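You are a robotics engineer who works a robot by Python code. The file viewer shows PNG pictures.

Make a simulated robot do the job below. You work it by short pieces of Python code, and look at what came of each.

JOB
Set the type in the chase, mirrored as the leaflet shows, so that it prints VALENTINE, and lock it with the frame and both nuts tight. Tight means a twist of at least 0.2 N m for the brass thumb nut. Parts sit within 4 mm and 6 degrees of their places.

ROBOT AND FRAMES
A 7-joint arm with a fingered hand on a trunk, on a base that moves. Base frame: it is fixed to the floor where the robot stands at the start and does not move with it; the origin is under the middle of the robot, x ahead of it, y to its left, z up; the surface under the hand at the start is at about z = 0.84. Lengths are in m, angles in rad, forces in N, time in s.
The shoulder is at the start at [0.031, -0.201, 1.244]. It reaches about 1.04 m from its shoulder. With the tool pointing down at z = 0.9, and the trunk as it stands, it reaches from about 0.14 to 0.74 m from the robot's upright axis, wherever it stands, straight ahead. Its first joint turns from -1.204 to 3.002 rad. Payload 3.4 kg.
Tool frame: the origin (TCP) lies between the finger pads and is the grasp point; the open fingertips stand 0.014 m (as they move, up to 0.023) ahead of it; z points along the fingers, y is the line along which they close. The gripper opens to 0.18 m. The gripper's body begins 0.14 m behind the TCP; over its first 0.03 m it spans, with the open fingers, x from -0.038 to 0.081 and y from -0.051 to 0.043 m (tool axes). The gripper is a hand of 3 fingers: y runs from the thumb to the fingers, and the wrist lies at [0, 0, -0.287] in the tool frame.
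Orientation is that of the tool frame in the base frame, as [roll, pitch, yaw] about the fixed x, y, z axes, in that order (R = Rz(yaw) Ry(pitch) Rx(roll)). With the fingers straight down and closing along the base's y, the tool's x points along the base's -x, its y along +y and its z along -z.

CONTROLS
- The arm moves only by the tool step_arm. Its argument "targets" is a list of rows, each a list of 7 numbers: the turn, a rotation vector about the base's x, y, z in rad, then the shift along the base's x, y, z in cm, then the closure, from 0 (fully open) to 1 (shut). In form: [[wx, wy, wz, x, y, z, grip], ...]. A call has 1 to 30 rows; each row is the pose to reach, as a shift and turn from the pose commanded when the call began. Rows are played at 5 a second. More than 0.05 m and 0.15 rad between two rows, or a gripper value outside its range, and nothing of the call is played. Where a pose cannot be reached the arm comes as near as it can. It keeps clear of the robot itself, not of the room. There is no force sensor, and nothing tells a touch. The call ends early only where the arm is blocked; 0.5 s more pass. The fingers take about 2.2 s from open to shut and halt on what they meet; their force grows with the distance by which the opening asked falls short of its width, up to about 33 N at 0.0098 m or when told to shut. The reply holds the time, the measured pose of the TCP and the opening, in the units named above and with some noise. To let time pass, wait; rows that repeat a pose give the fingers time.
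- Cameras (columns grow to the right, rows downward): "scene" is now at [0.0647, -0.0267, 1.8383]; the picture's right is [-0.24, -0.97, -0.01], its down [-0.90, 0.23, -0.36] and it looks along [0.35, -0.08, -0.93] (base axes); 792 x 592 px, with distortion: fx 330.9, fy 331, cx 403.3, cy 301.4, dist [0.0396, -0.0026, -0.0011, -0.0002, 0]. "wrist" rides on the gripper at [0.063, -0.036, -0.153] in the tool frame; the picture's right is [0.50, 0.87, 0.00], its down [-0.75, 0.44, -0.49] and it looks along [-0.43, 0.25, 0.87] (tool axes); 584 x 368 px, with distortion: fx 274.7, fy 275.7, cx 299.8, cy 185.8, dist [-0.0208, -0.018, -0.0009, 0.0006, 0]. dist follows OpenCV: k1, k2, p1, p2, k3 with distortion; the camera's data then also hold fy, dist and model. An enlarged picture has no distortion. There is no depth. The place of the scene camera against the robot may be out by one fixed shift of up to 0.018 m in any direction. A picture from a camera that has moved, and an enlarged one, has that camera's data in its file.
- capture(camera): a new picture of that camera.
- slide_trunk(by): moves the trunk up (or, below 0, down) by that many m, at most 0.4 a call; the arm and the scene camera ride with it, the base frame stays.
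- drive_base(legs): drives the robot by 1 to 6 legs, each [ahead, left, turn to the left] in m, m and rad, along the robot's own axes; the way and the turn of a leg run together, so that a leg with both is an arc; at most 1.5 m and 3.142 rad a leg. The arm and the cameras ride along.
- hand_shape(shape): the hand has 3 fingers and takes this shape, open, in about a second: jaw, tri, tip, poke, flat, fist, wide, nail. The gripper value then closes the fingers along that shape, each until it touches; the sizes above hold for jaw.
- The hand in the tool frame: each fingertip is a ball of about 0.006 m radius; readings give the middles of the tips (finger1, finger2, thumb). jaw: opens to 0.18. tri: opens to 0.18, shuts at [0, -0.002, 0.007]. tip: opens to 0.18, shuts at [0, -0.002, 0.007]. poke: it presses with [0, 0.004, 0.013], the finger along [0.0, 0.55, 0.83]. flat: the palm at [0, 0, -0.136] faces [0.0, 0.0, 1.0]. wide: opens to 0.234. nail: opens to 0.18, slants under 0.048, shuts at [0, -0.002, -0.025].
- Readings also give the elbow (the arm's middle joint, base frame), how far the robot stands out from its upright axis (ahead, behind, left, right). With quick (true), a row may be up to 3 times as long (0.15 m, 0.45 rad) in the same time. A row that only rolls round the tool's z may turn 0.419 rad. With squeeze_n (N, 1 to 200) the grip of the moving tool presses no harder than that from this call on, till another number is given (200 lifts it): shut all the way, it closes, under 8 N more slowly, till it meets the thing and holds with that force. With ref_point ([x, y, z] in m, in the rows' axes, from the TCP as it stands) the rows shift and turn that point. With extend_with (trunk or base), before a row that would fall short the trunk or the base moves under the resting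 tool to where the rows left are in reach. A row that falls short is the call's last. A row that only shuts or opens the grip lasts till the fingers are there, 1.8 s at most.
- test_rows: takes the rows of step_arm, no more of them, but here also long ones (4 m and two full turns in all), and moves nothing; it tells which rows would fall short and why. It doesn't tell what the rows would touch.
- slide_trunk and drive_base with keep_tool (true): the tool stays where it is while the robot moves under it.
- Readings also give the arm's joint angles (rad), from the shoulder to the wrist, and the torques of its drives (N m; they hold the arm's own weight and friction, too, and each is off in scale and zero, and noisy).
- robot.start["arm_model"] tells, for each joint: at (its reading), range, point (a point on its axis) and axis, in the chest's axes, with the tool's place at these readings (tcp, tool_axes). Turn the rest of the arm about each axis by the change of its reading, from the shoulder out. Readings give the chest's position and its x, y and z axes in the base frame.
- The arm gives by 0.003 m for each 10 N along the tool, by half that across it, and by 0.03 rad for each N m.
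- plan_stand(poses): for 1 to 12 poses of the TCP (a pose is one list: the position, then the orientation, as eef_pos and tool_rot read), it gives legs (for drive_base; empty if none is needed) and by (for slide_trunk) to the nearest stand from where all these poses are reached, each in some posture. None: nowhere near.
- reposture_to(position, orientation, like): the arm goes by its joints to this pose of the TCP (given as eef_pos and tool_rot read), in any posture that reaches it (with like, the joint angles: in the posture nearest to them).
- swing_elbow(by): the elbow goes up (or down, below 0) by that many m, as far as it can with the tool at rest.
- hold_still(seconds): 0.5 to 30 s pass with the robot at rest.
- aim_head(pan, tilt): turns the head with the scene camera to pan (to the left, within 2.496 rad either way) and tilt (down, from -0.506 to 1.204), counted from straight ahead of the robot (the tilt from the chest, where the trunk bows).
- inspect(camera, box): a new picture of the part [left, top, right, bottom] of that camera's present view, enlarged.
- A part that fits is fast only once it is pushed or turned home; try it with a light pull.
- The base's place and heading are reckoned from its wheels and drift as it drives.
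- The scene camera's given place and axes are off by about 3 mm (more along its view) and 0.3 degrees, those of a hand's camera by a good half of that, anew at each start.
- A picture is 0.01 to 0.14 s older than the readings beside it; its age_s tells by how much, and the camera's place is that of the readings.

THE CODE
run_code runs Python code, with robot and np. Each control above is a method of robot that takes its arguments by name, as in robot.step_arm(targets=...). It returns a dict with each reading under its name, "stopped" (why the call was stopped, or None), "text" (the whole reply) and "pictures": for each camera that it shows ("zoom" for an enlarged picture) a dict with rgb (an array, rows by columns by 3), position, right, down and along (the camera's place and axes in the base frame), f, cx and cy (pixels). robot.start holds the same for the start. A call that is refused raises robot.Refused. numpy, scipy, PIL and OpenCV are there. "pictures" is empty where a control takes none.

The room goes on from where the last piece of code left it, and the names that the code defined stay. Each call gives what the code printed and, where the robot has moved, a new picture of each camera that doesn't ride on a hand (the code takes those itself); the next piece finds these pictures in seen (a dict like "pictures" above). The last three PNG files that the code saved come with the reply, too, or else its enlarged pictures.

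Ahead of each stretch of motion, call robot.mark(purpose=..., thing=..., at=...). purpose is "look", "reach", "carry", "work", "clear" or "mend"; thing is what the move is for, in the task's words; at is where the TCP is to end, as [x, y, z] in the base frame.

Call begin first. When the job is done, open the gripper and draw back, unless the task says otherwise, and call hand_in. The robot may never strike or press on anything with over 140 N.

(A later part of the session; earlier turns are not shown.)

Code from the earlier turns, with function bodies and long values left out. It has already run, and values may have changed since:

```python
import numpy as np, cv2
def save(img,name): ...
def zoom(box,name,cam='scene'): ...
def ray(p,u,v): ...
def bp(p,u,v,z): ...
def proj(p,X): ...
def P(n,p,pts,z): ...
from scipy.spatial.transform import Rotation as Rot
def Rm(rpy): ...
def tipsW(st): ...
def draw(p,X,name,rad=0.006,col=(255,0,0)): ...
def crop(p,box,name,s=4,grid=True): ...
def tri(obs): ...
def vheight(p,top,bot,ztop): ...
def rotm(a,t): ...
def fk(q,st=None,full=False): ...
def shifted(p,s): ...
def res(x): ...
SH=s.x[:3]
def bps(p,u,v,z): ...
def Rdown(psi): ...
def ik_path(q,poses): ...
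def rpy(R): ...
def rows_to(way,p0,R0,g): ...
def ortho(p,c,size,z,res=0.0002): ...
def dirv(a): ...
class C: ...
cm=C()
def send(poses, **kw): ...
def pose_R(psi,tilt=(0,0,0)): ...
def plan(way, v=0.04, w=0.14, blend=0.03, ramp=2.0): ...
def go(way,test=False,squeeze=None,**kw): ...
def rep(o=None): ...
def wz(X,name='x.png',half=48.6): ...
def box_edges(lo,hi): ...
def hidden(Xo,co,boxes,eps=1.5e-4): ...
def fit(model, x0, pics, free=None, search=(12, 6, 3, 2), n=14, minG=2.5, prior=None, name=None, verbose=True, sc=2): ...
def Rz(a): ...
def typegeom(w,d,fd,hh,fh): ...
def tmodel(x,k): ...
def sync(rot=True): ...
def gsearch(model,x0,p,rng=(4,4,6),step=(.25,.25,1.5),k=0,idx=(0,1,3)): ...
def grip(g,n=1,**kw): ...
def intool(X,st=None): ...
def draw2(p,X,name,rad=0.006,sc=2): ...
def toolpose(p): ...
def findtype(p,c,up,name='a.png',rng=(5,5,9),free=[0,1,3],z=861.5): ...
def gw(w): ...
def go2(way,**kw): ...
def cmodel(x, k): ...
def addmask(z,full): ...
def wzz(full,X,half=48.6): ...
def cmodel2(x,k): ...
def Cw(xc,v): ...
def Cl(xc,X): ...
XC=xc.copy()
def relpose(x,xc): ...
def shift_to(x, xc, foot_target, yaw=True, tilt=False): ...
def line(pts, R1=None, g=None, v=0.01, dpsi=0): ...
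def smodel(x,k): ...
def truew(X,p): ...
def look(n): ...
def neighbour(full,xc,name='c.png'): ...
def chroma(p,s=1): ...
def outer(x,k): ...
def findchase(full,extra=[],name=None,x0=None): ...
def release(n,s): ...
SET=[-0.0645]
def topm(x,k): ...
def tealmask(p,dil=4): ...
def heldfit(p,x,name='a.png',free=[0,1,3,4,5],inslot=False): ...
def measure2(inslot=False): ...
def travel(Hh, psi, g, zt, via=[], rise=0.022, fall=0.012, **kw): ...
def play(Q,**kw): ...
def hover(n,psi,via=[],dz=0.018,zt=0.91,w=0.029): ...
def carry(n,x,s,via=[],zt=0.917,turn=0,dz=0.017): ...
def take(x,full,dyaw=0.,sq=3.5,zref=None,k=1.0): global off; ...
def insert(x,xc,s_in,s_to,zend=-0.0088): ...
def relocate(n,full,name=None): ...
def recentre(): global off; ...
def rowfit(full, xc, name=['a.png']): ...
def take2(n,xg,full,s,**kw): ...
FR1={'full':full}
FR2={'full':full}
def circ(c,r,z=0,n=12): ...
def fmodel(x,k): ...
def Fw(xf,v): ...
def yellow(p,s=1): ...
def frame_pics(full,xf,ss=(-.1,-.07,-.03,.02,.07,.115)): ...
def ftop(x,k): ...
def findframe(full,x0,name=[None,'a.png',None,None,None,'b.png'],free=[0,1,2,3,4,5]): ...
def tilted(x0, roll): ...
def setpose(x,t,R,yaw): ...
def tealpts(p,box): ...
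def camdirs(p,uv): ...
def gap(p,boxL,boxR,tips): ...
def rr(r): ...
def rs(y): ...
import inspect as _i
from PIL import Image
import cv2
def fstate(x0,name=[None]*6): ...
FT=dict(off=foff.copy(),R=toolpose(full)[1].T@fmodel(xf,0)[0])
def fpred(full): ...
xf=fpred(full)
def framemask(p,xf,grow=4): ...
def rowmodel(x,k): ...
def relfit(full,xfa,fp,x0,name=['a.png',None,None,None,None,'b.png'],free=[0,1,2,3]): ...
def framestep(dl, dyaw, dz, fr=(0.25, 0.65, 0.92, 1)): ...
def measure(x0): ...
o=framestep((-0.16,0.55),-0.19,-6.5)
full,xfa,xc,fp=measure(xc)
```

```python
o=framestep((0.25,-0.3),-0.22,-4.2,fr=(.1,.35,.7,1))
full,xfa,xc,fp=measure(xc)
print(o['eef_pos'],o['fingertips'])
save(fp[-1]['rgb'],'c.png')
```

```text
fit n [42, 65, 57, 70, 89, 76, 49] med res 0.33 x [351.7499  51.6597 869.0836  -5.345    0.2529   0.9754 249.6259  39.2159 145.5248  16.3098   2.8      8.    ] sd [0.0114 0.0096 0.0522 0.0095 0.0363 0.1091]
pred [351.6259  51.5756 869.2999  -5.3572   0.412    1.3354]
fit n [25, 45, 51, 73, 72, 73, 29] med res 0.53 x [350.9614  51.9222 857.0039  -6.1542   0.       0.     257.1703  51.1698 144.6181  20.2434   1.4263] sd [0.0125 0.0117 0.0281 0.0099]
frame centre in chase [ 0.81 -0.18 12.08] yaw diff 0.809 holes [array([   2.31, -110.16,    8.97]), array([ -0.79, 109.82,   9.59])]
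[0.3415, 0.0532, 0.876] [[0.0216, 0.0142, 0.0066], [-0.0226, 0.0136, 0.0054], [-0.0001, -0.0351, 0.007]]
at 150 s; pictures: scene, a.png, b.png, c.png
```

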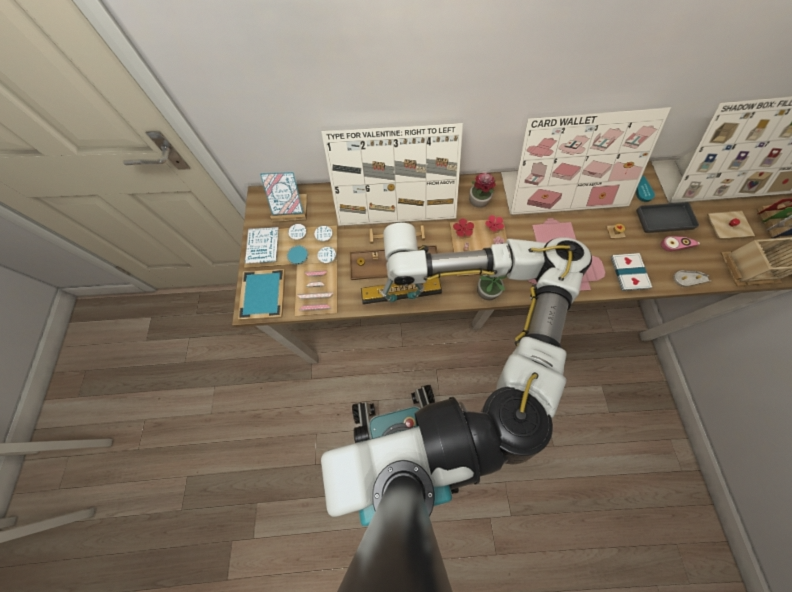

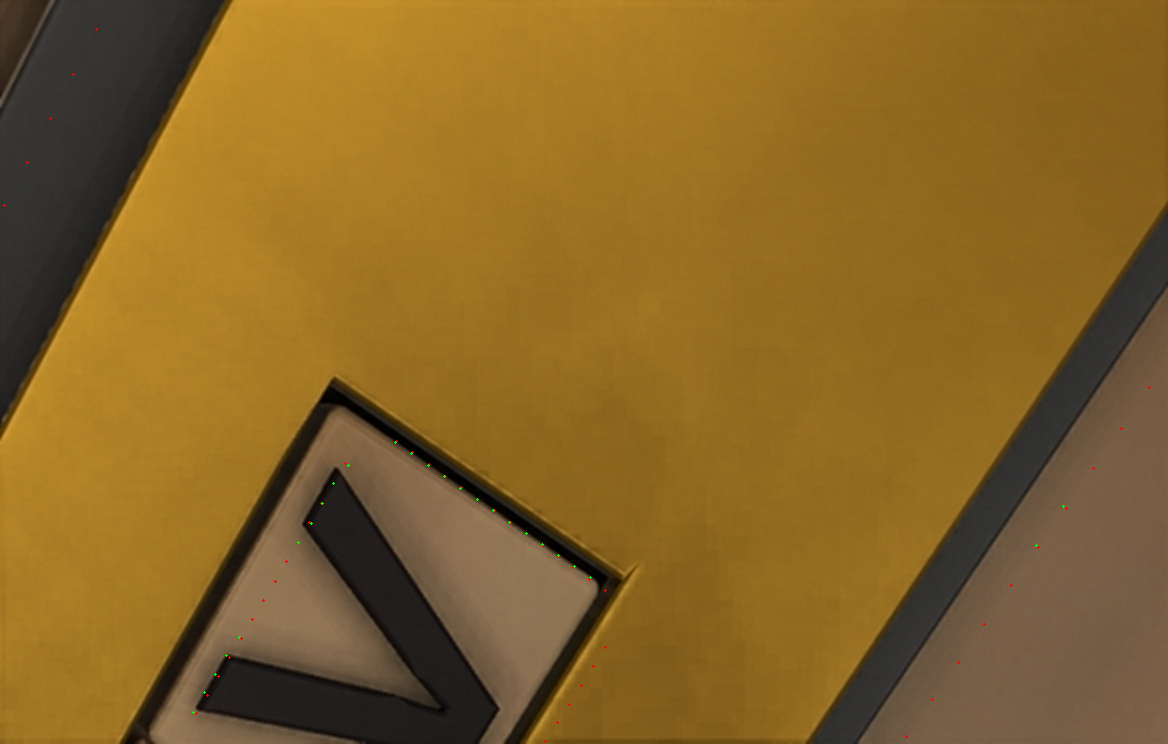

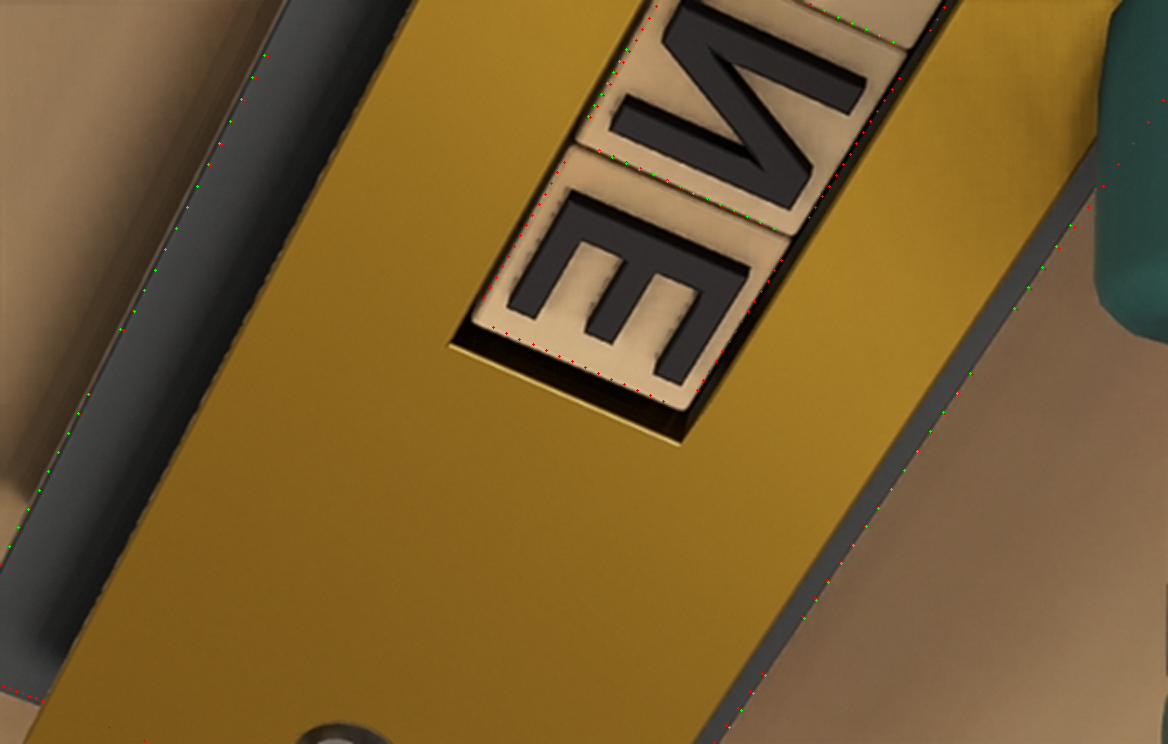

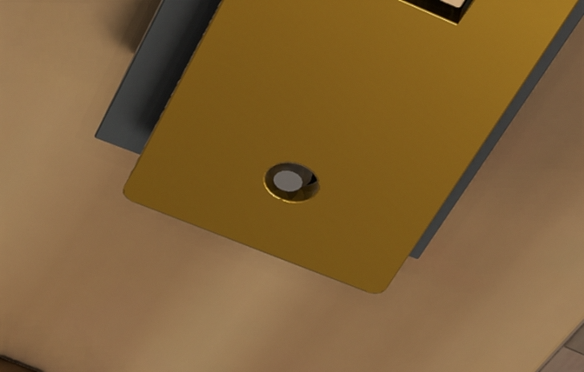

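```python
p0=cm.p.copy()
o=send([(p0+[0,0,-d],cm.R,cm.g) for d in (0.0015,0.0035,0.0048,0.0052)])
print(o['eef_pos'],o['fingertips'])
full=robot.capture(camera='wrist')['pictures']['wrist']
xp=fpred(full);fp=[wzz(full,Fw(xp,[0,s,0]),50) for s in (-.08,-.06,-.03,0.0,.035,.07,.11)]
xa=fit(ftop,xp,fp,free=[0,1,2,3,4,5],search=(6,4,3,2),minG=2);print(xp[:6])
robot.mark(purpose='clear',thing='frame',at=[float(v) for v in cm.p])
o=grip(gw(0.068))
print(o['eef_pos'],o['fingertips'])
full=robot.capture(camera='wrist')['pictures']['wrist']
save(np.array(Image.fromarray(full['rgb']).resize((1168,736),Image.LANCZOS)),'w.png')
x0=xa.copy();x0[2]=860.2;x0[4:6]=0
xs,fp=findframe(full,x0)
```

```text
[0.3426, 0.0541, 0.8714] [[0.0216, 0.0142, 0.0066], [-0.0226, 0.0136, 0.0054], [-0.0001, -0.0351, 0.007]]
fit n [39, 59, 57, 66, 90, 94, 46] med res 0.54 x [350.3449  51.7293 864.5065  -5.5485   0.5217   1.1132 249.6259  39.2159 145.5248  16.3098   2.8      8.    ] sd [0.0089 0.0106 0.0546 0.0102 0.0545 0.1687]
[349.8487  51.6597 864.5395  -5.3334   0.3368   1.1362]
[0.3408, 0.0539, 0.8699] [[0.0356, 0.0209, 0.0069], [-0.0362, 0.02, 0.0081], [0.0005, -0.0411, 0.0068]]
fit n [36, 53, 60, 61, 86, 69] med res 0.47 x [350.7379  52.1406 864.4976  -5.6408  -1.633    0.0543 249.6259  39.2159 145.5248  16.3098   2.8      8.    ] sd [0.0136 0.012  0.0852 0.0096 0.0535 0.1595]
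at 153 s; pictures: scene, w.png, a.png, b.png
```

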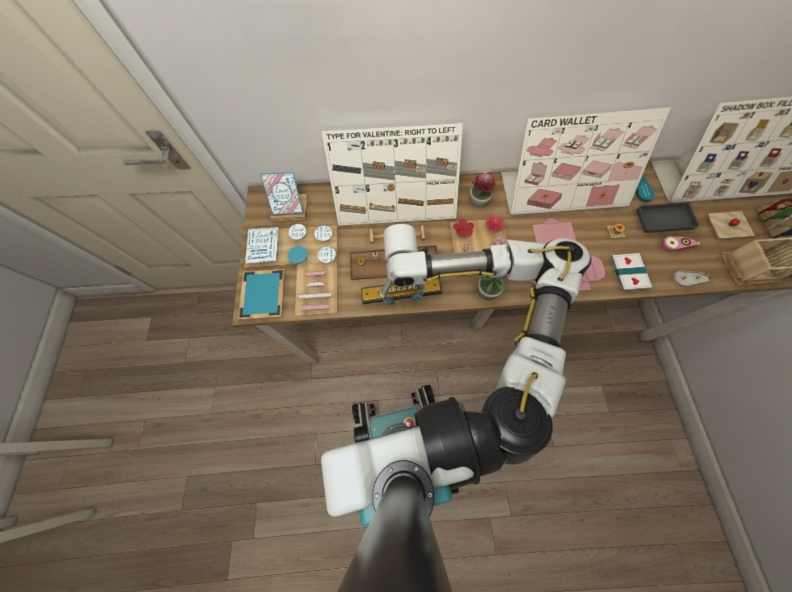

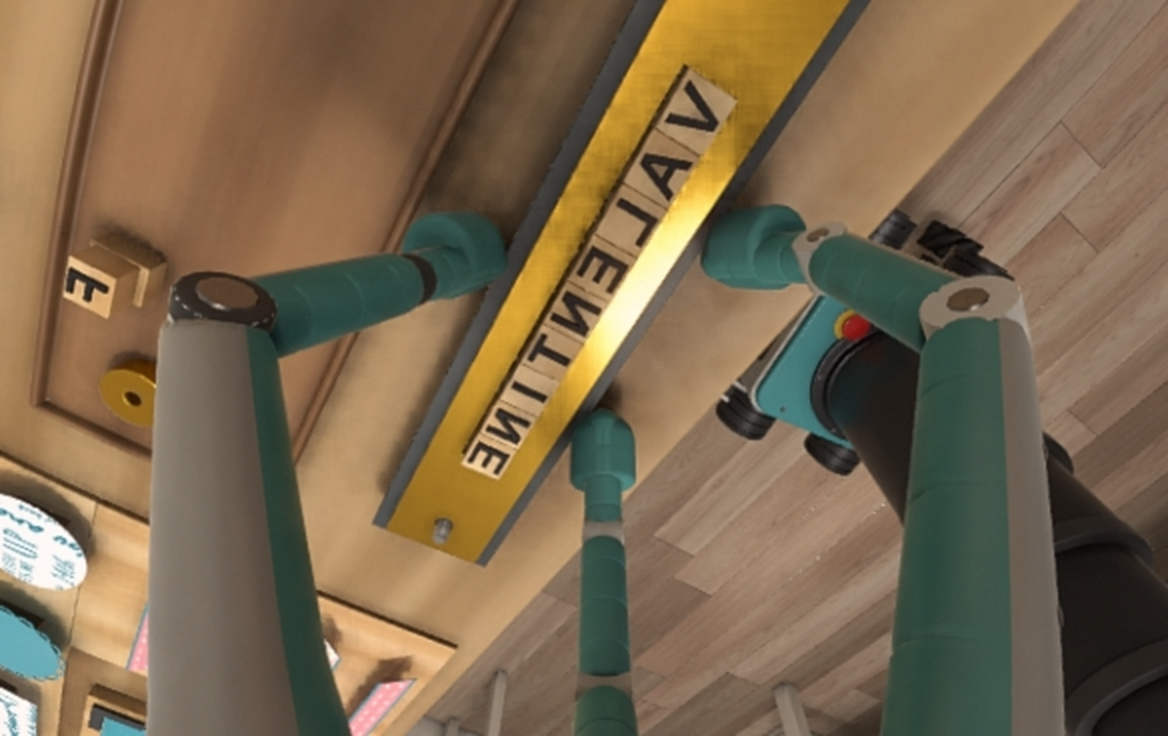

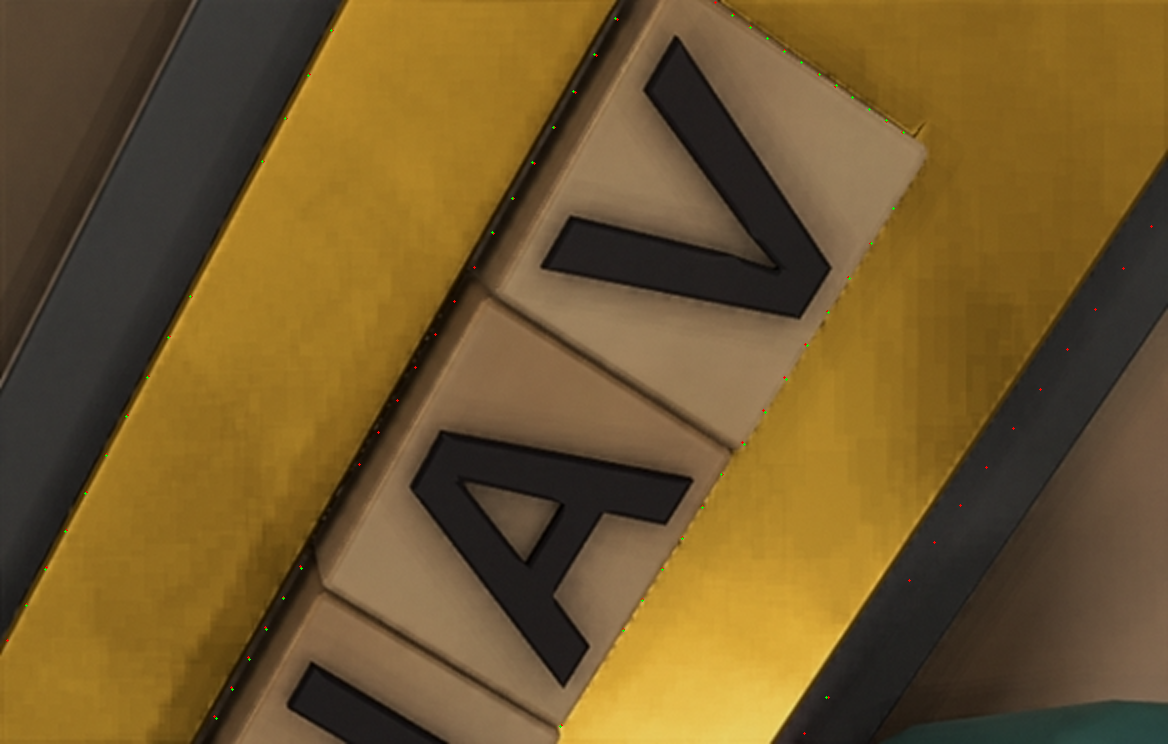

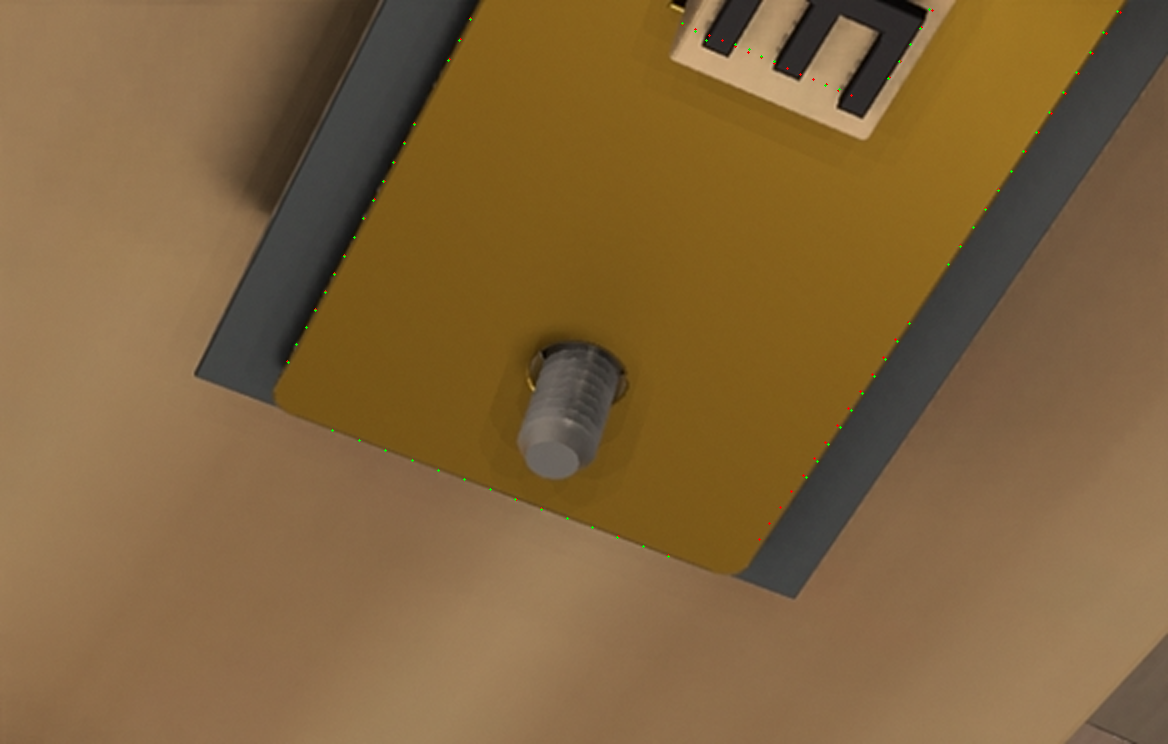

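```python
def fouter(x,k):
    R,t,E,B=ftop(x,k);return R,t,[e for e in E if abs(e[0][0])>.019 or abs(e[0][1])>.124],[]
def findframe2(full,x0,name=None,ss=(-.08,-.055,-.02,.02,.07,.11)):
    fp=[wzz(full,Fw(x0,[0,s,0]),62) for s in ss if -30<proj(full,Fw(x0,[0,s,0]))[0,1]<398 and -30<proj(full,Fw(x0,[0,s,0]))[0,0]<614]
    x=fit(fouter,x0,[yellow(p,.25) for p in fp],free=[0,1,3],search=(8,5),minG=25,verbose=False)
    x=fit(fouter,x,[yellow(p,.5) for p in fp],free=[0,1,2,3,4],search=(8,5,3),minG=20,verbose=False)
    return fit(fouter,x,[yellow(p) for p in fp],free=[0,1,2,3,4,5],search=(5,3,2),minG=15,name=name),fp
xs,fp=findframe2(full,x0)
def couter(x,k):
    R,t,E,B=rowmodel(x,k);return R,t,[e for e in E if e[0][2]==0],[]
pp=[dict(p,mask=framemask(p,xs)|p.get('mask',False)) for p in fp]
xc=XC.copy();xc[[0,1,3]]=xs[[0,1,3]]
xc=fit(couter,xc,[dict(chroma(p),mask=p['mask']) for p in pp],free=[0,1,3],search=(12,8,5),minG=12,verbose=False)
xc=fit(couter,xc,pp,free=[0,1,2,3,4],search=(5,3,2),minG=2,name=[None,'a.png',None,None,None,'b.png'])
print((Cl(xc,xs[:3]/1e3)*1e3).round(2),xs[3]-xc[3],[(Cl(xc,Fw(xs,[0,s,-.0028]))*1e3).round(2) for s in(-.11,.11)])
z=zoom([350,262,450,318],'c.png')
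```

```text
fit n [29, 34, 41, 52, 65, 60] med res 0.08 x [350.648   48.2355 863.524   -5.6793   0.3214  -0.024  249.6259  39.2159 145.5248  16.3098   2.8      8.    ] sd [0.0118 0.1491 0.0988 0.0077 0.0394 0.1893]
Traceback (most recent call last):
  File "code101", line 13, in <module>
    xc=fit(couter,xc,[dict(chroma(p),mask=p['mask']) for p in pp],free=[0,1,3],search=(12,8,5),minG=12,verbose=False)
  File "code19", line 54, in fit
    so=least_squares(res,x[free],loss='soft_l1' if sr>4 else 'cauchy',f_scale=max(.5,sr/5),x_scale='jac');x[free]=so.x
  File "code19", line 53, in res
    return np.concatenate(r)
           ~~~~~~~~~~~~~~^^^
ValueError: need at least one array to concatenate
at 153 s; pictures: 649_zoom.png, 650_zoom.png, 651_zoom.png
```

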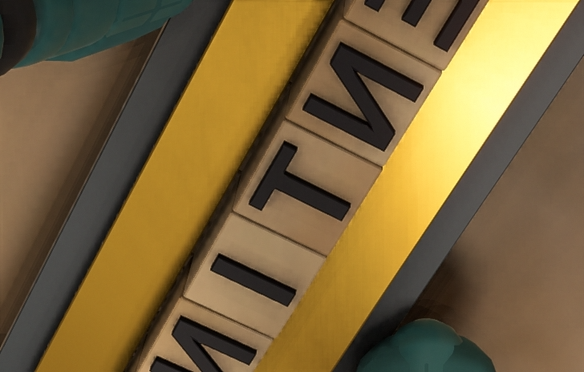

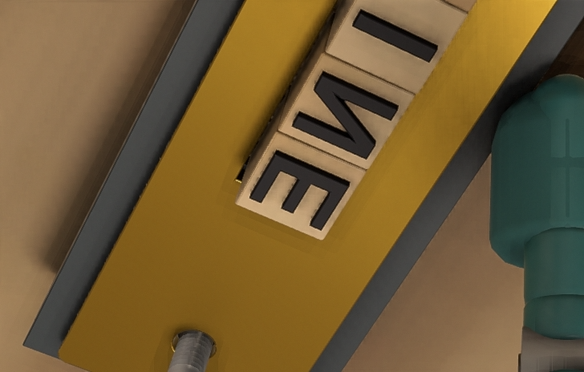

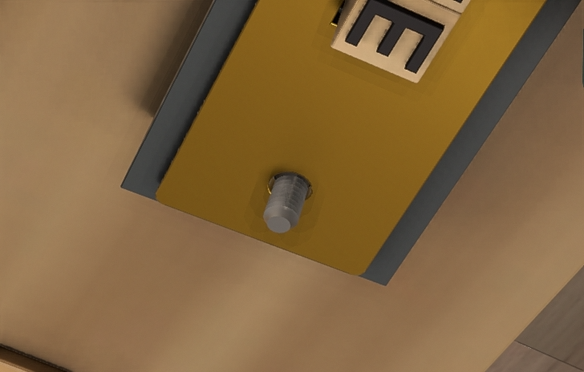

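```python
def fouter(x,k):
    R,t,E,B=fmodel(x,k);E=[e for e in E if abs(e[0][0])>.019 or abs(e[0][1])>.124]
    return R,t,E,B
x0=np.array(xa);x0[:6]=[350.7,52.1,860.5,-5.64,0.3,0]
def circE(c,r,z,n=16):
    th=np.linspace(0,2*np.pi,n+1);Pn=np.c_[c[0]+r*np.cos(th),c[1]+r*np.sin(th),np.full(n+1,z)];return list(zip(Pn[:-1],Pn[1:]))
xs=fit(fouter,x0,fp,free=[0,1,2,3,4,5],search=(4,3,2),minG=2,name=[None,'a.png',None,None,None,'b.png'])
zs=wzz(full,Fw(xs,[0,.11,0.004]),30)
save(cv2.resize(zs['rgb'],None,fx=2,fy=2,interpolation=cv2.INTER_CUBIC),'c.png')
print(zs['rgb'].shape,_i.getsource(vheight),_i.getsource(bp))
```

```text
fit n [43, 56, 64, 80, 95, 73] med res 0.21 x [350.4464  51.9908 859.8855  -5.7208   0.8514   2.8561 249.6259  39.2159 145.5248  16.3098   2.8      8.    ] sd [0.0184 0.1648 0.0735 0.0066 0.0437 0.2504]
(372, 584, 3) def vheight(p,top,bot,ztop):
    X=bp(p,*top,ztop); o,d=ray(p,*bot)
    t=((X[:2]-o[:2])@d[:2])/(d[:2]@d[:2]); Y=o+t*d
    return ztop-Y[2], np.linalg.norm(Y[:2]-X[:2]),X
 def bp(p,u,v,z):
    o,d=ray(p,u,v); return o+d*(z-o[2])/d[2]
at 153 s; pictures: a.png, b.png, c.png
```

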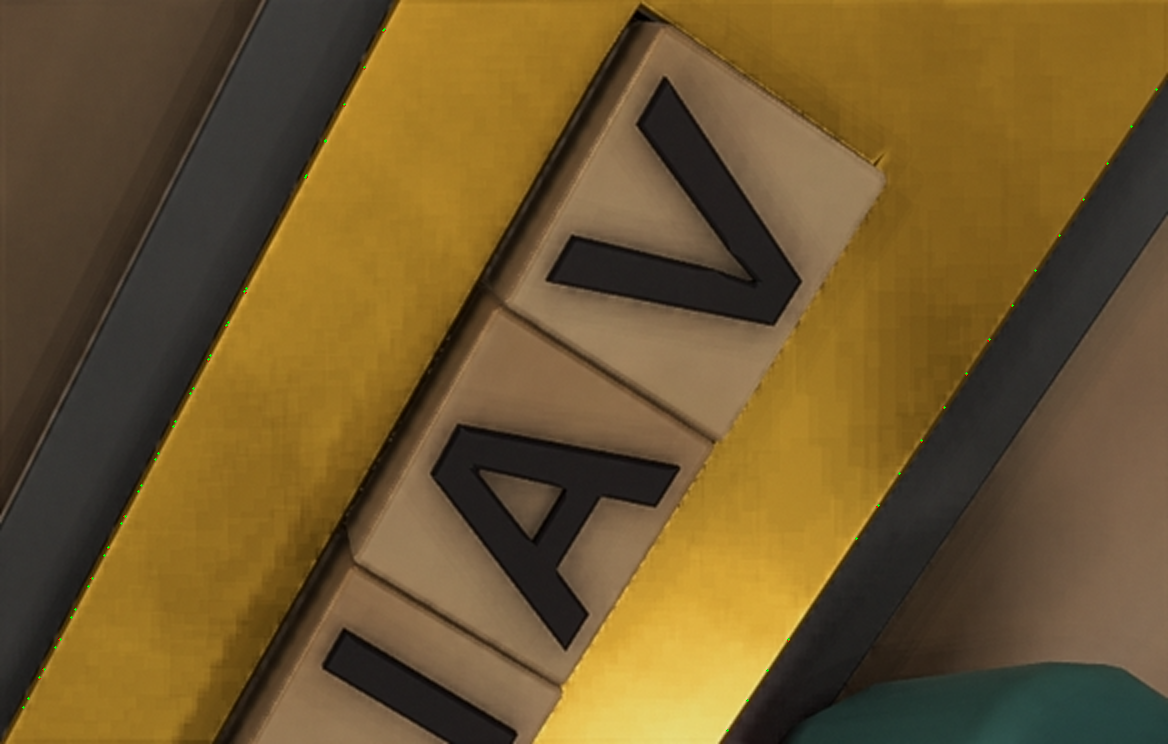

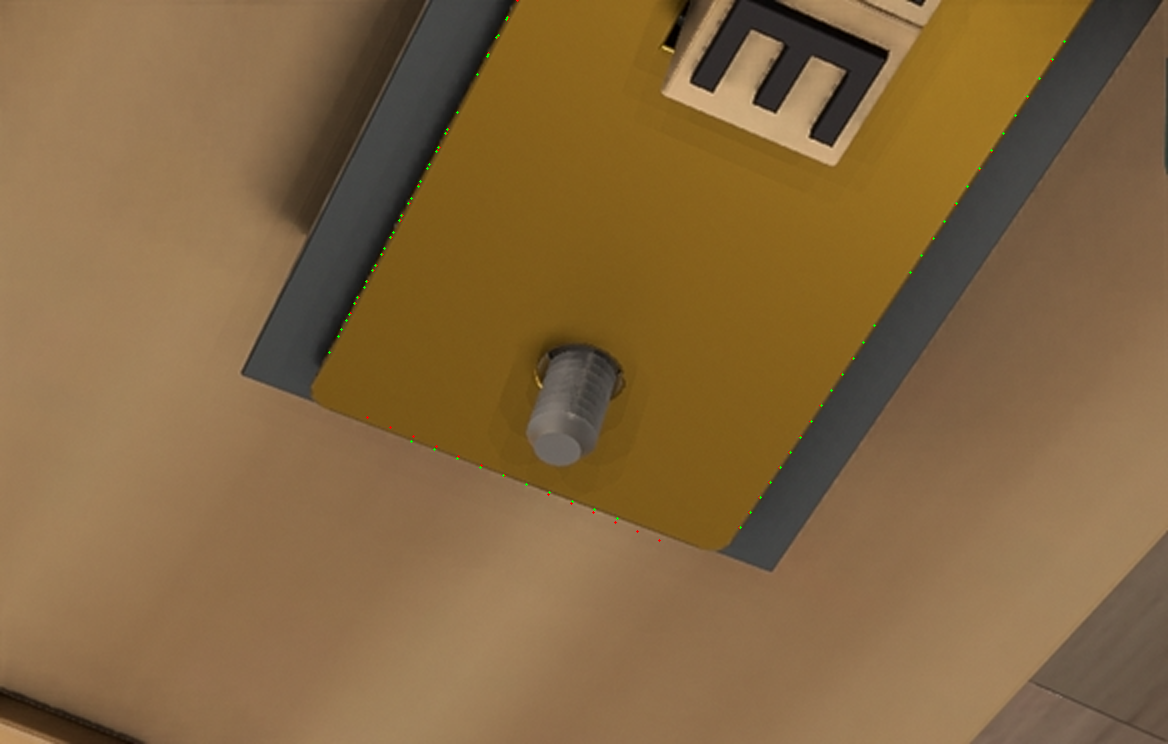

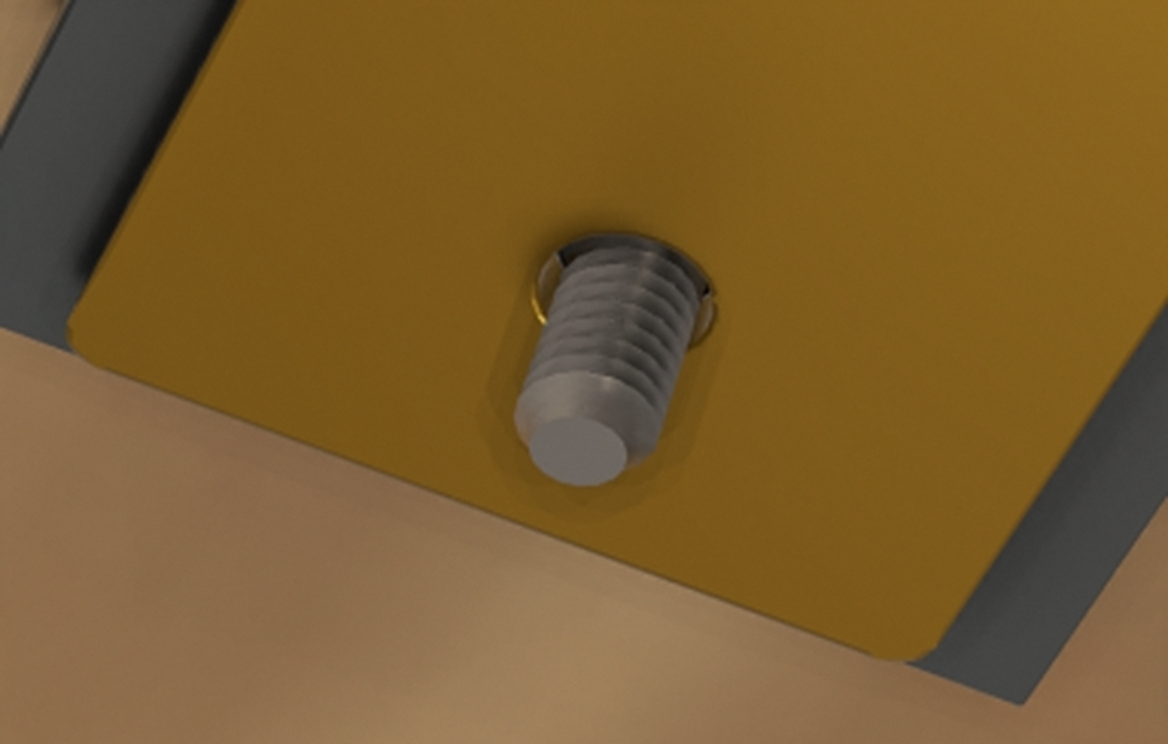

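```python
H0=bp(zs,624/2-.25,297/2-.25,0.8600)
o_,d_=ray(zs,578/2-.25,452/2-.25);t=((H0[:2]-o_[:2])@d_[:2])/(d_[:2]@d_[:2]);T0=o_+t*d_
print('hole',H0,'tip',T0)
zl=zoom([335,180,400,228],'a.png')
zl2=zoom([395,175,460,223],'b.png')
zn=wzz(full,np.array([0.489,0.160,0.846]),40)
save(cv2.resize(zn['rgb'],None,fx=2,fy=2,interpolation=cv2.INTER_CUBIC),'c.png')
```

```text
hole [0.3612 0.1625 0.86  ] tip [0.3611 0.1625 0.8685]
at 153 s; pictures: a.png, b.png, c.png
```

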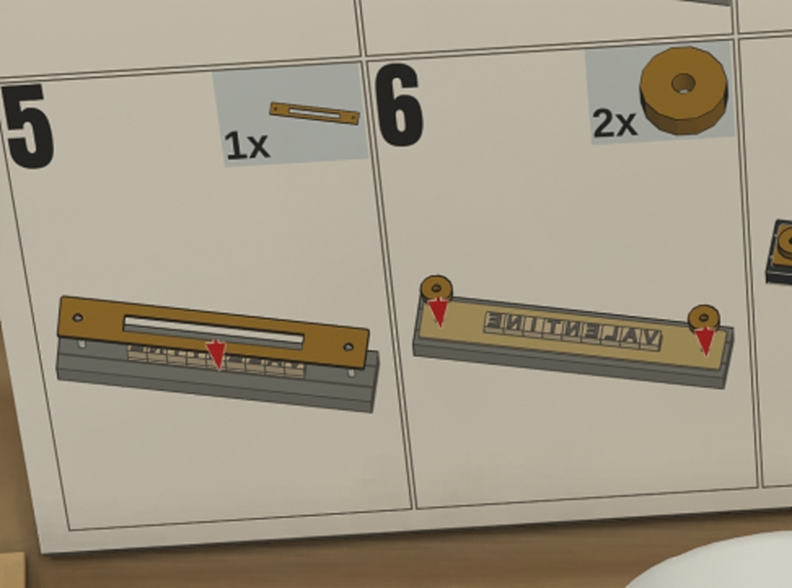

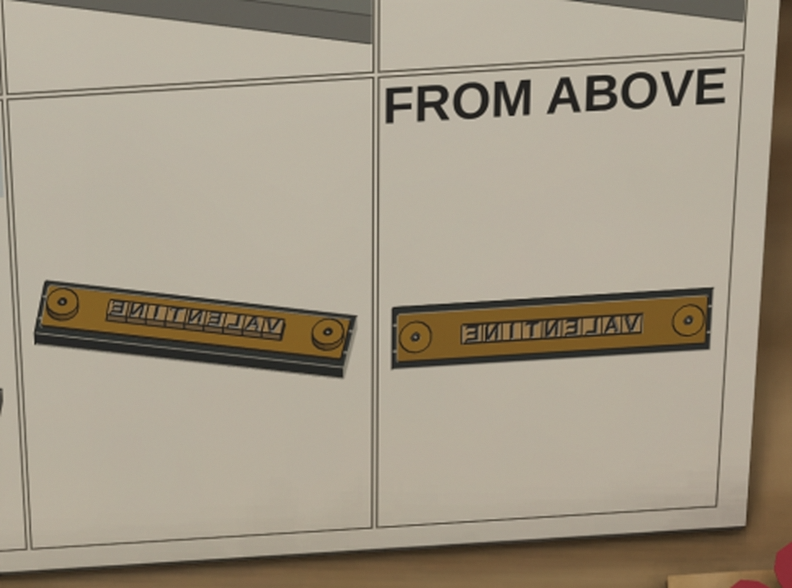

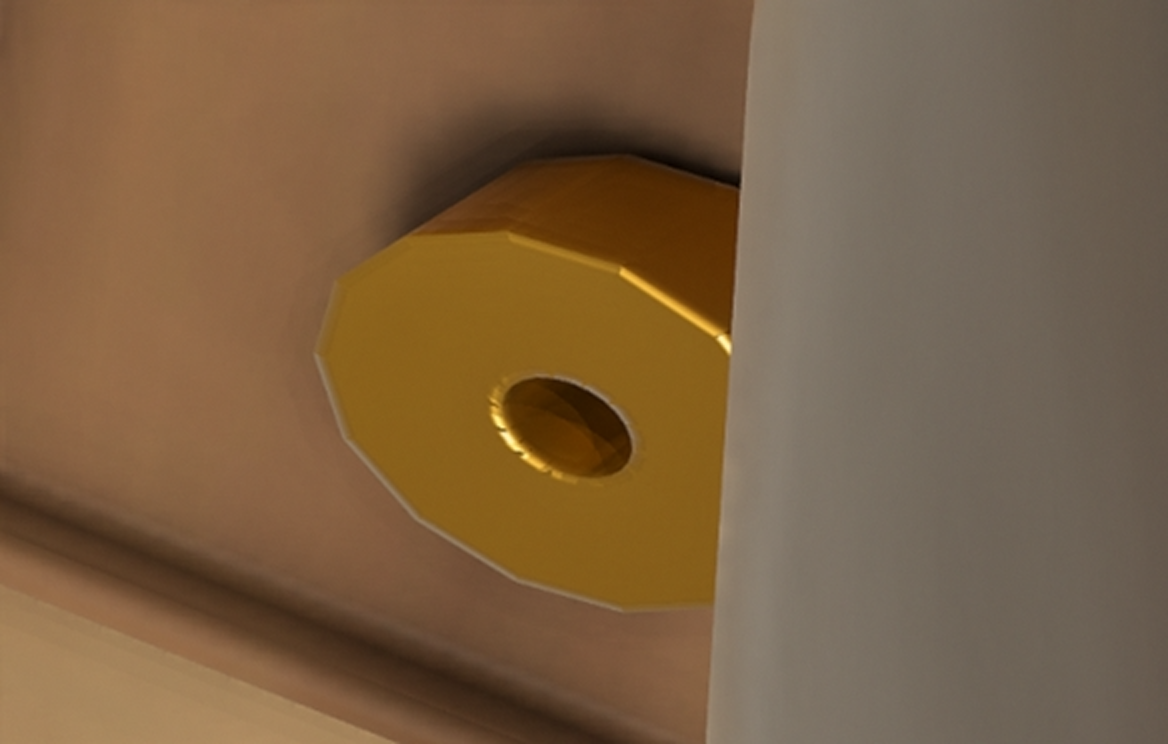

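```python
def nutmodel(x,k):
    # x,y,z(top),yaw,rx,ry,D,H,hole
    D,H,hd=np.array(x[6:9])/1e3;N=14;th=np.arange(N+1)*2*np.pi/N
    E=[]
    for z in(0,-H):
        Pn=np.c_[D/2*np.cos(th),D/2*np.sin(th),np.full(N+1,z)];E+=list(zip(Pn[:-1],Pn[1:]))
    E+=circE((0,0),hd/2,0,10)
    B=[]
    for a in np.radians([12,28,45,62,78]):
        r=D/2*.965;B.append((np.array([-r*np.cos(a),-r*np.sin(a),-H]),np.array([r*np.cos(a),r*np.sin(a),0])))
    return Rot.from_rotvec(np.radians([x[4],x[5],0])).as_matrix()@Rz(x[3]),np.array(x[:3])/1e3,E,B
def topview(p,c,z,half=.07,n=700):
    g=np.linspace(half,-half,n);X,Y=np.meshgrid(c[0]+g,c[1]+g,indexing='ij')
    uv=proj(p,np.c_[X.ravel(),Y.ravel(),np.full(X.size,z)]).reshape(n,n,2).astype(np.float32)
    im=cv2.remap(p['rgb'],uv[...,0],uv[...,1],cv2.INTER_CUBIC)
    for r in(10,20,30,40,50): cv2.circle(im,(n//2,n//2),int(r/1e3/half*n/2),(0,255,0),1)
    return im
zn2=wzz(full,np.array([0.489,0.145,0.846]),110)
save(topview(zn2,(0.489,0.160),0.849),'a.png')
zsn=zoom([345,240,400,282],'b.png')
save(topview(shifted(zsn,SH),(0.489,0.160),0.847),'c.png')
```

```text
at 153 s; pictures: a.png, b.png, c.png
```

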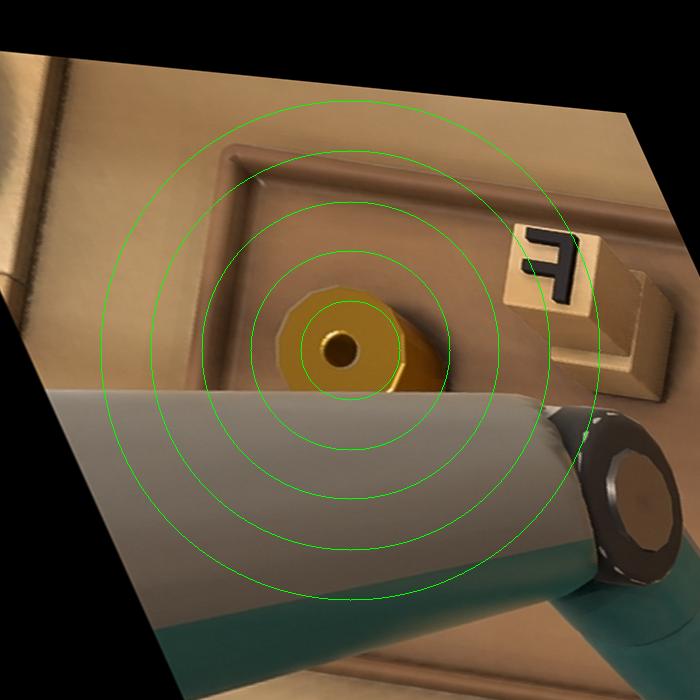

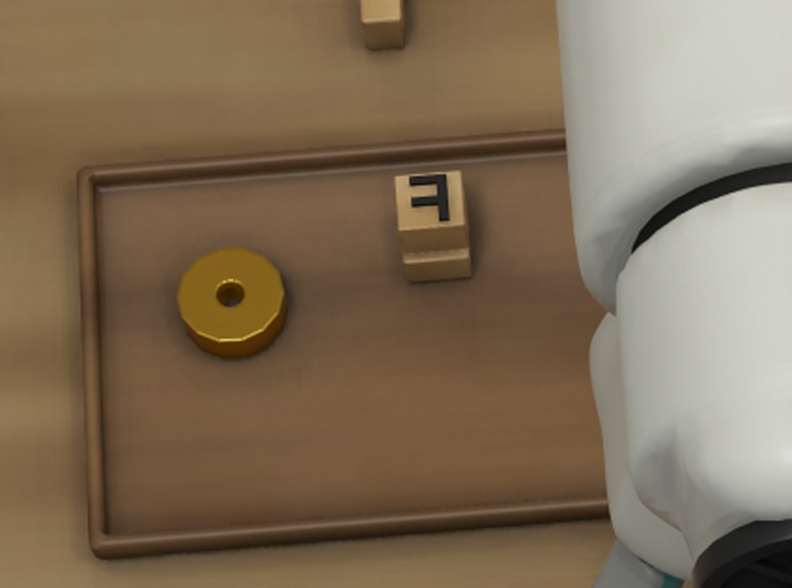

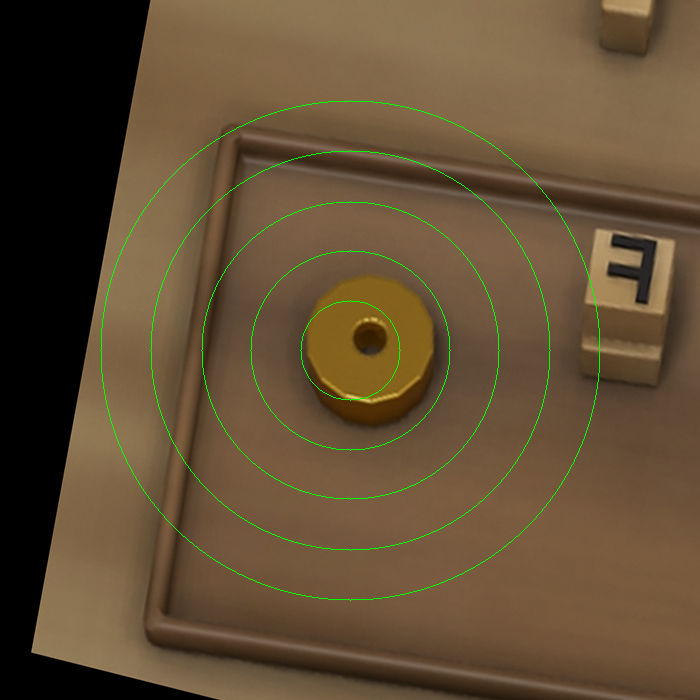

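```python
zn['mask']=np.zeros(zn['rgb'].shape[:2],bool);zn['mask'][:,345:]=True
Xh=bp(zn,567/2,428/2,0.851);print(Xh)
x0=np.r_[Xh*1e3,0,0,0,24.8,8,6.4]
x1=gsearch(nutmodel,x0,zn,rng=(1.5,1.5,13),step=(.15,.15,1.5))
x1=fit(nutmodel,x1,[zn],free=[0,1,3,6,7,8],search=(6,4,3),minG=2,name=['a.png'])
for nm,F_ in (('1',FR1),('2',FR2)):
    p=F_['nut'];print(p['position'],proj(p,Xh));save(p['rgb'],f'n{nm}.png')
```

```text
[0.4875 0.16   0.851 ]
fit n [308] med res 0.20 x [487.4737 160.0044 851.       1.8432   0.       0.      26.095    8.9826   6.9785] sd [0.0082 0.0074 0.2383 0.017  0.0308 0.0154]
[0.5325 0.2262 1.0375] [[275.788 181.946]]
[0.6134 0.1914 1.0362] [[275.9889 199.526 ]]
at 153 s; pictures: a.png, n1.png, n2.png
```

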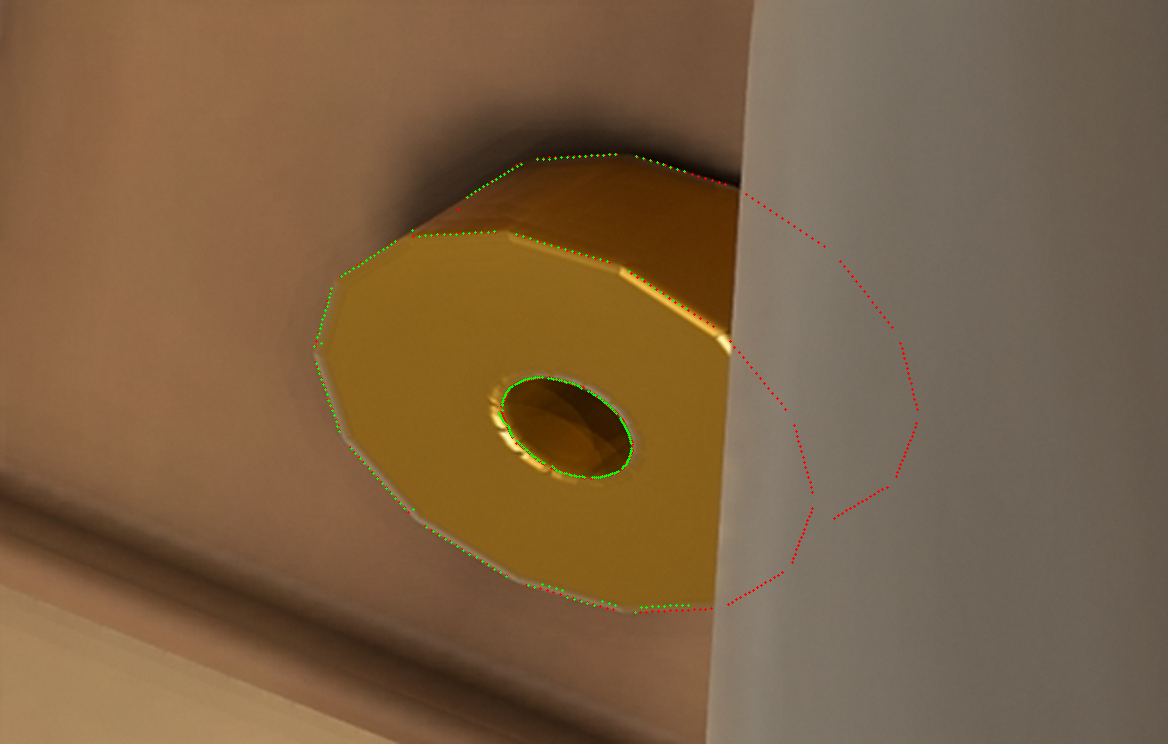

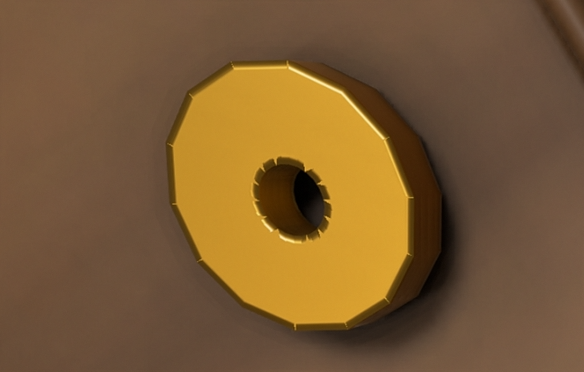

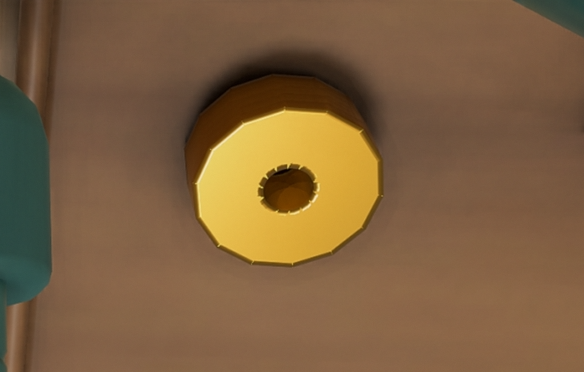

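```python
pn=[zn,FR1['nut'],FR2['nut']]
cs=[];Ds=[]
for p,uv in zip(pn,[(283.5,214),(291,198),(289,188)]):
    x0=x1.copy();x0[:3]=bp(p,*uv,0.851)*1e3
    x=gsearch(nutmodel,x0,p,rng=(1,1,4),step=(.1,.1,1))
    x=fit(nutmodel,x,[p],free=[0,1,3,6,7,8],search=(5,3),minG=2);cs.append(x)
A=np.zeros((3,3));b=np.zeros(3)
for p,x in zip(pn,cs):
    d=x[:3]/1e3-p['position'];d/=np.linalg.norm(d);M=np.eye(3)-np.outer(d,d);A+=M;b+=M@p['position']
N1=np.linalg.solve(A,b);print(N1)
for p,x in zip(pn,cs): print(x[6:9]*(p['position'][2]-N1[2])/(p['position'][2]-.851))
Hh=np.array([N1[0]+.0003,N1[1]+.0005,0.882])
Q=travel(Hh,303,gw(0.033),0.897,rise=0.025)
print(Q.round(4))
```

```text
fit n [308] med res 0.17 x [487.4732 160.0091 851.       1.7634   0.       0.      26.1043   8.9871   6.9794] sd [0.0078 0.0069 0.2264 0.0154 0.0312 0.0153]
fit n [435] med res 0.18 x [489.5235 159.951  851.       1.8257   0.       0.      25.9056   8.9908   7.031 ] sd [0.0043 0.0058 0.1442 0.0084 0.0396 0.0148]
fit n [431] med res 0.38 x [488.7054 158.3591 851.       1.7419   0.       0.      25.3771   9.7638   7.3448] sd [0.0096 0.0106 0.2798 0.0192 0.0308 0.0241]
[0.4885 0.1594 0.8507]
[26.155   9.0045  6.993 ]
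[25.9519  9.0069  7.0435]
[25.4228  9.7814  7.358 ]
10 rows: every row is in reach
[[  0.3416   0.0542   0.8764 264.42     0.6222]
 [  0.3416   0.0542   0.8876 264.42     0.6222]
 [  0.3464   0.0576   0.8963 265.6722   0.8029]
 [  0.3727   0.0765   0.897  272.5552   0.8167]
 [  0.4013   0.0971   0.897  280.0638   0.8167]
 [  0.43     0.1176   0.897  287.5725   0.8167]
 [  0.4586   0.1382   0.897  295.0812   0.8167]
 [  0.4849   0.1571   0.896  301.9642   0.8167]
 [  0.4888   0.1599   0.8862 303.       0.8167]
 [  0.4888   0.1599   0.882  303.       0.8167]]
at 153 s; pictures: scene
```

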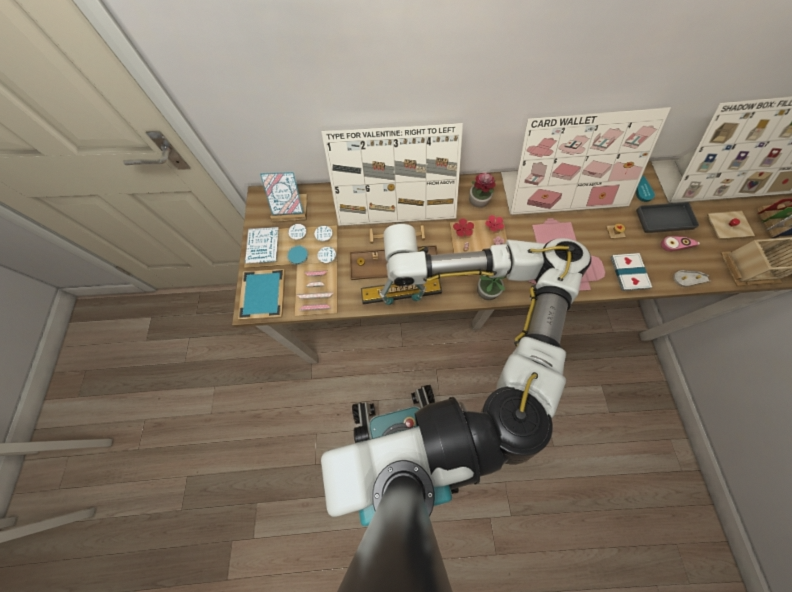

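```python
ND=[26.0,9.0,7.0]
Q[:,4]=np.interp(np.arange(len(Q)),[2,7],[cm.g,gw(0.033)])
robot.mark(purpose='reach',thing='thumb nut',at=[float(Hh[0]),float(Hh[1]),0.856])
o=play(Q)
full=robot.capture(camera='wrist')['pictures']['wrist']
save(np.array(Image.fromarray(full['rgb']).resize((1168,736),Image.LANCZOS)),'w.png')
def findnut(full,X0,yaw0=None,name='a.png',free=[0,1,2,3],rng=3,tilt=(0,0),half=48.6):
    p=wzz(full,np.array(X0)-[0,0,.003],half)
    x0=np.r_[np.array(X0)*1e3,0 if yaw0 is None else yaw0,tilt[0],tilt[1],ND]
    x=gsearch(nutmodel,x0,p,rng=(rng,rng,13 if yaw0 is None else 4),step=(.2,.2,2))
    x=fit(nutmodel,x,[p],free=[0,1,2,3],search=(6,4),minG=2,verbose=False)
    x=fit(nutmodel,x,[p],free=free,search=(3,2),minG=2,name=[name])
    tp,tR=toolpose(full);off=tR.T@(x[:3]/1e3-tp)*1e3;print('nut top in tool',off.round(2),'tp',tp.round(4))
    return x,off,p
xn,noff,pz=findnut(full,N1)
print(o['eef_pos'],o['fingertips'],o["joints allow a turn about the tool's z of"])
```

```text
fit n [430] med res 0.12 x [487.0475 157.7952 850.7361   1.755    0.       0.      26.       9.       7.    ] sd [0.0215 0.012  0.0633 0.1655]
nut top in tool [-1.43 -0.17 30.38] tp [0.4879 0.1566 0.8811]
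[0.4893, 0.1584, 0.8821] [[0.0186, 0.0109, 0.0075], [-0.0185, 0.0109, 0.0074], [0.0001, -0.0231, 0.0064]] [5.76, -0.349]
at 155 s; pictures: scene, w.png, a.png
```

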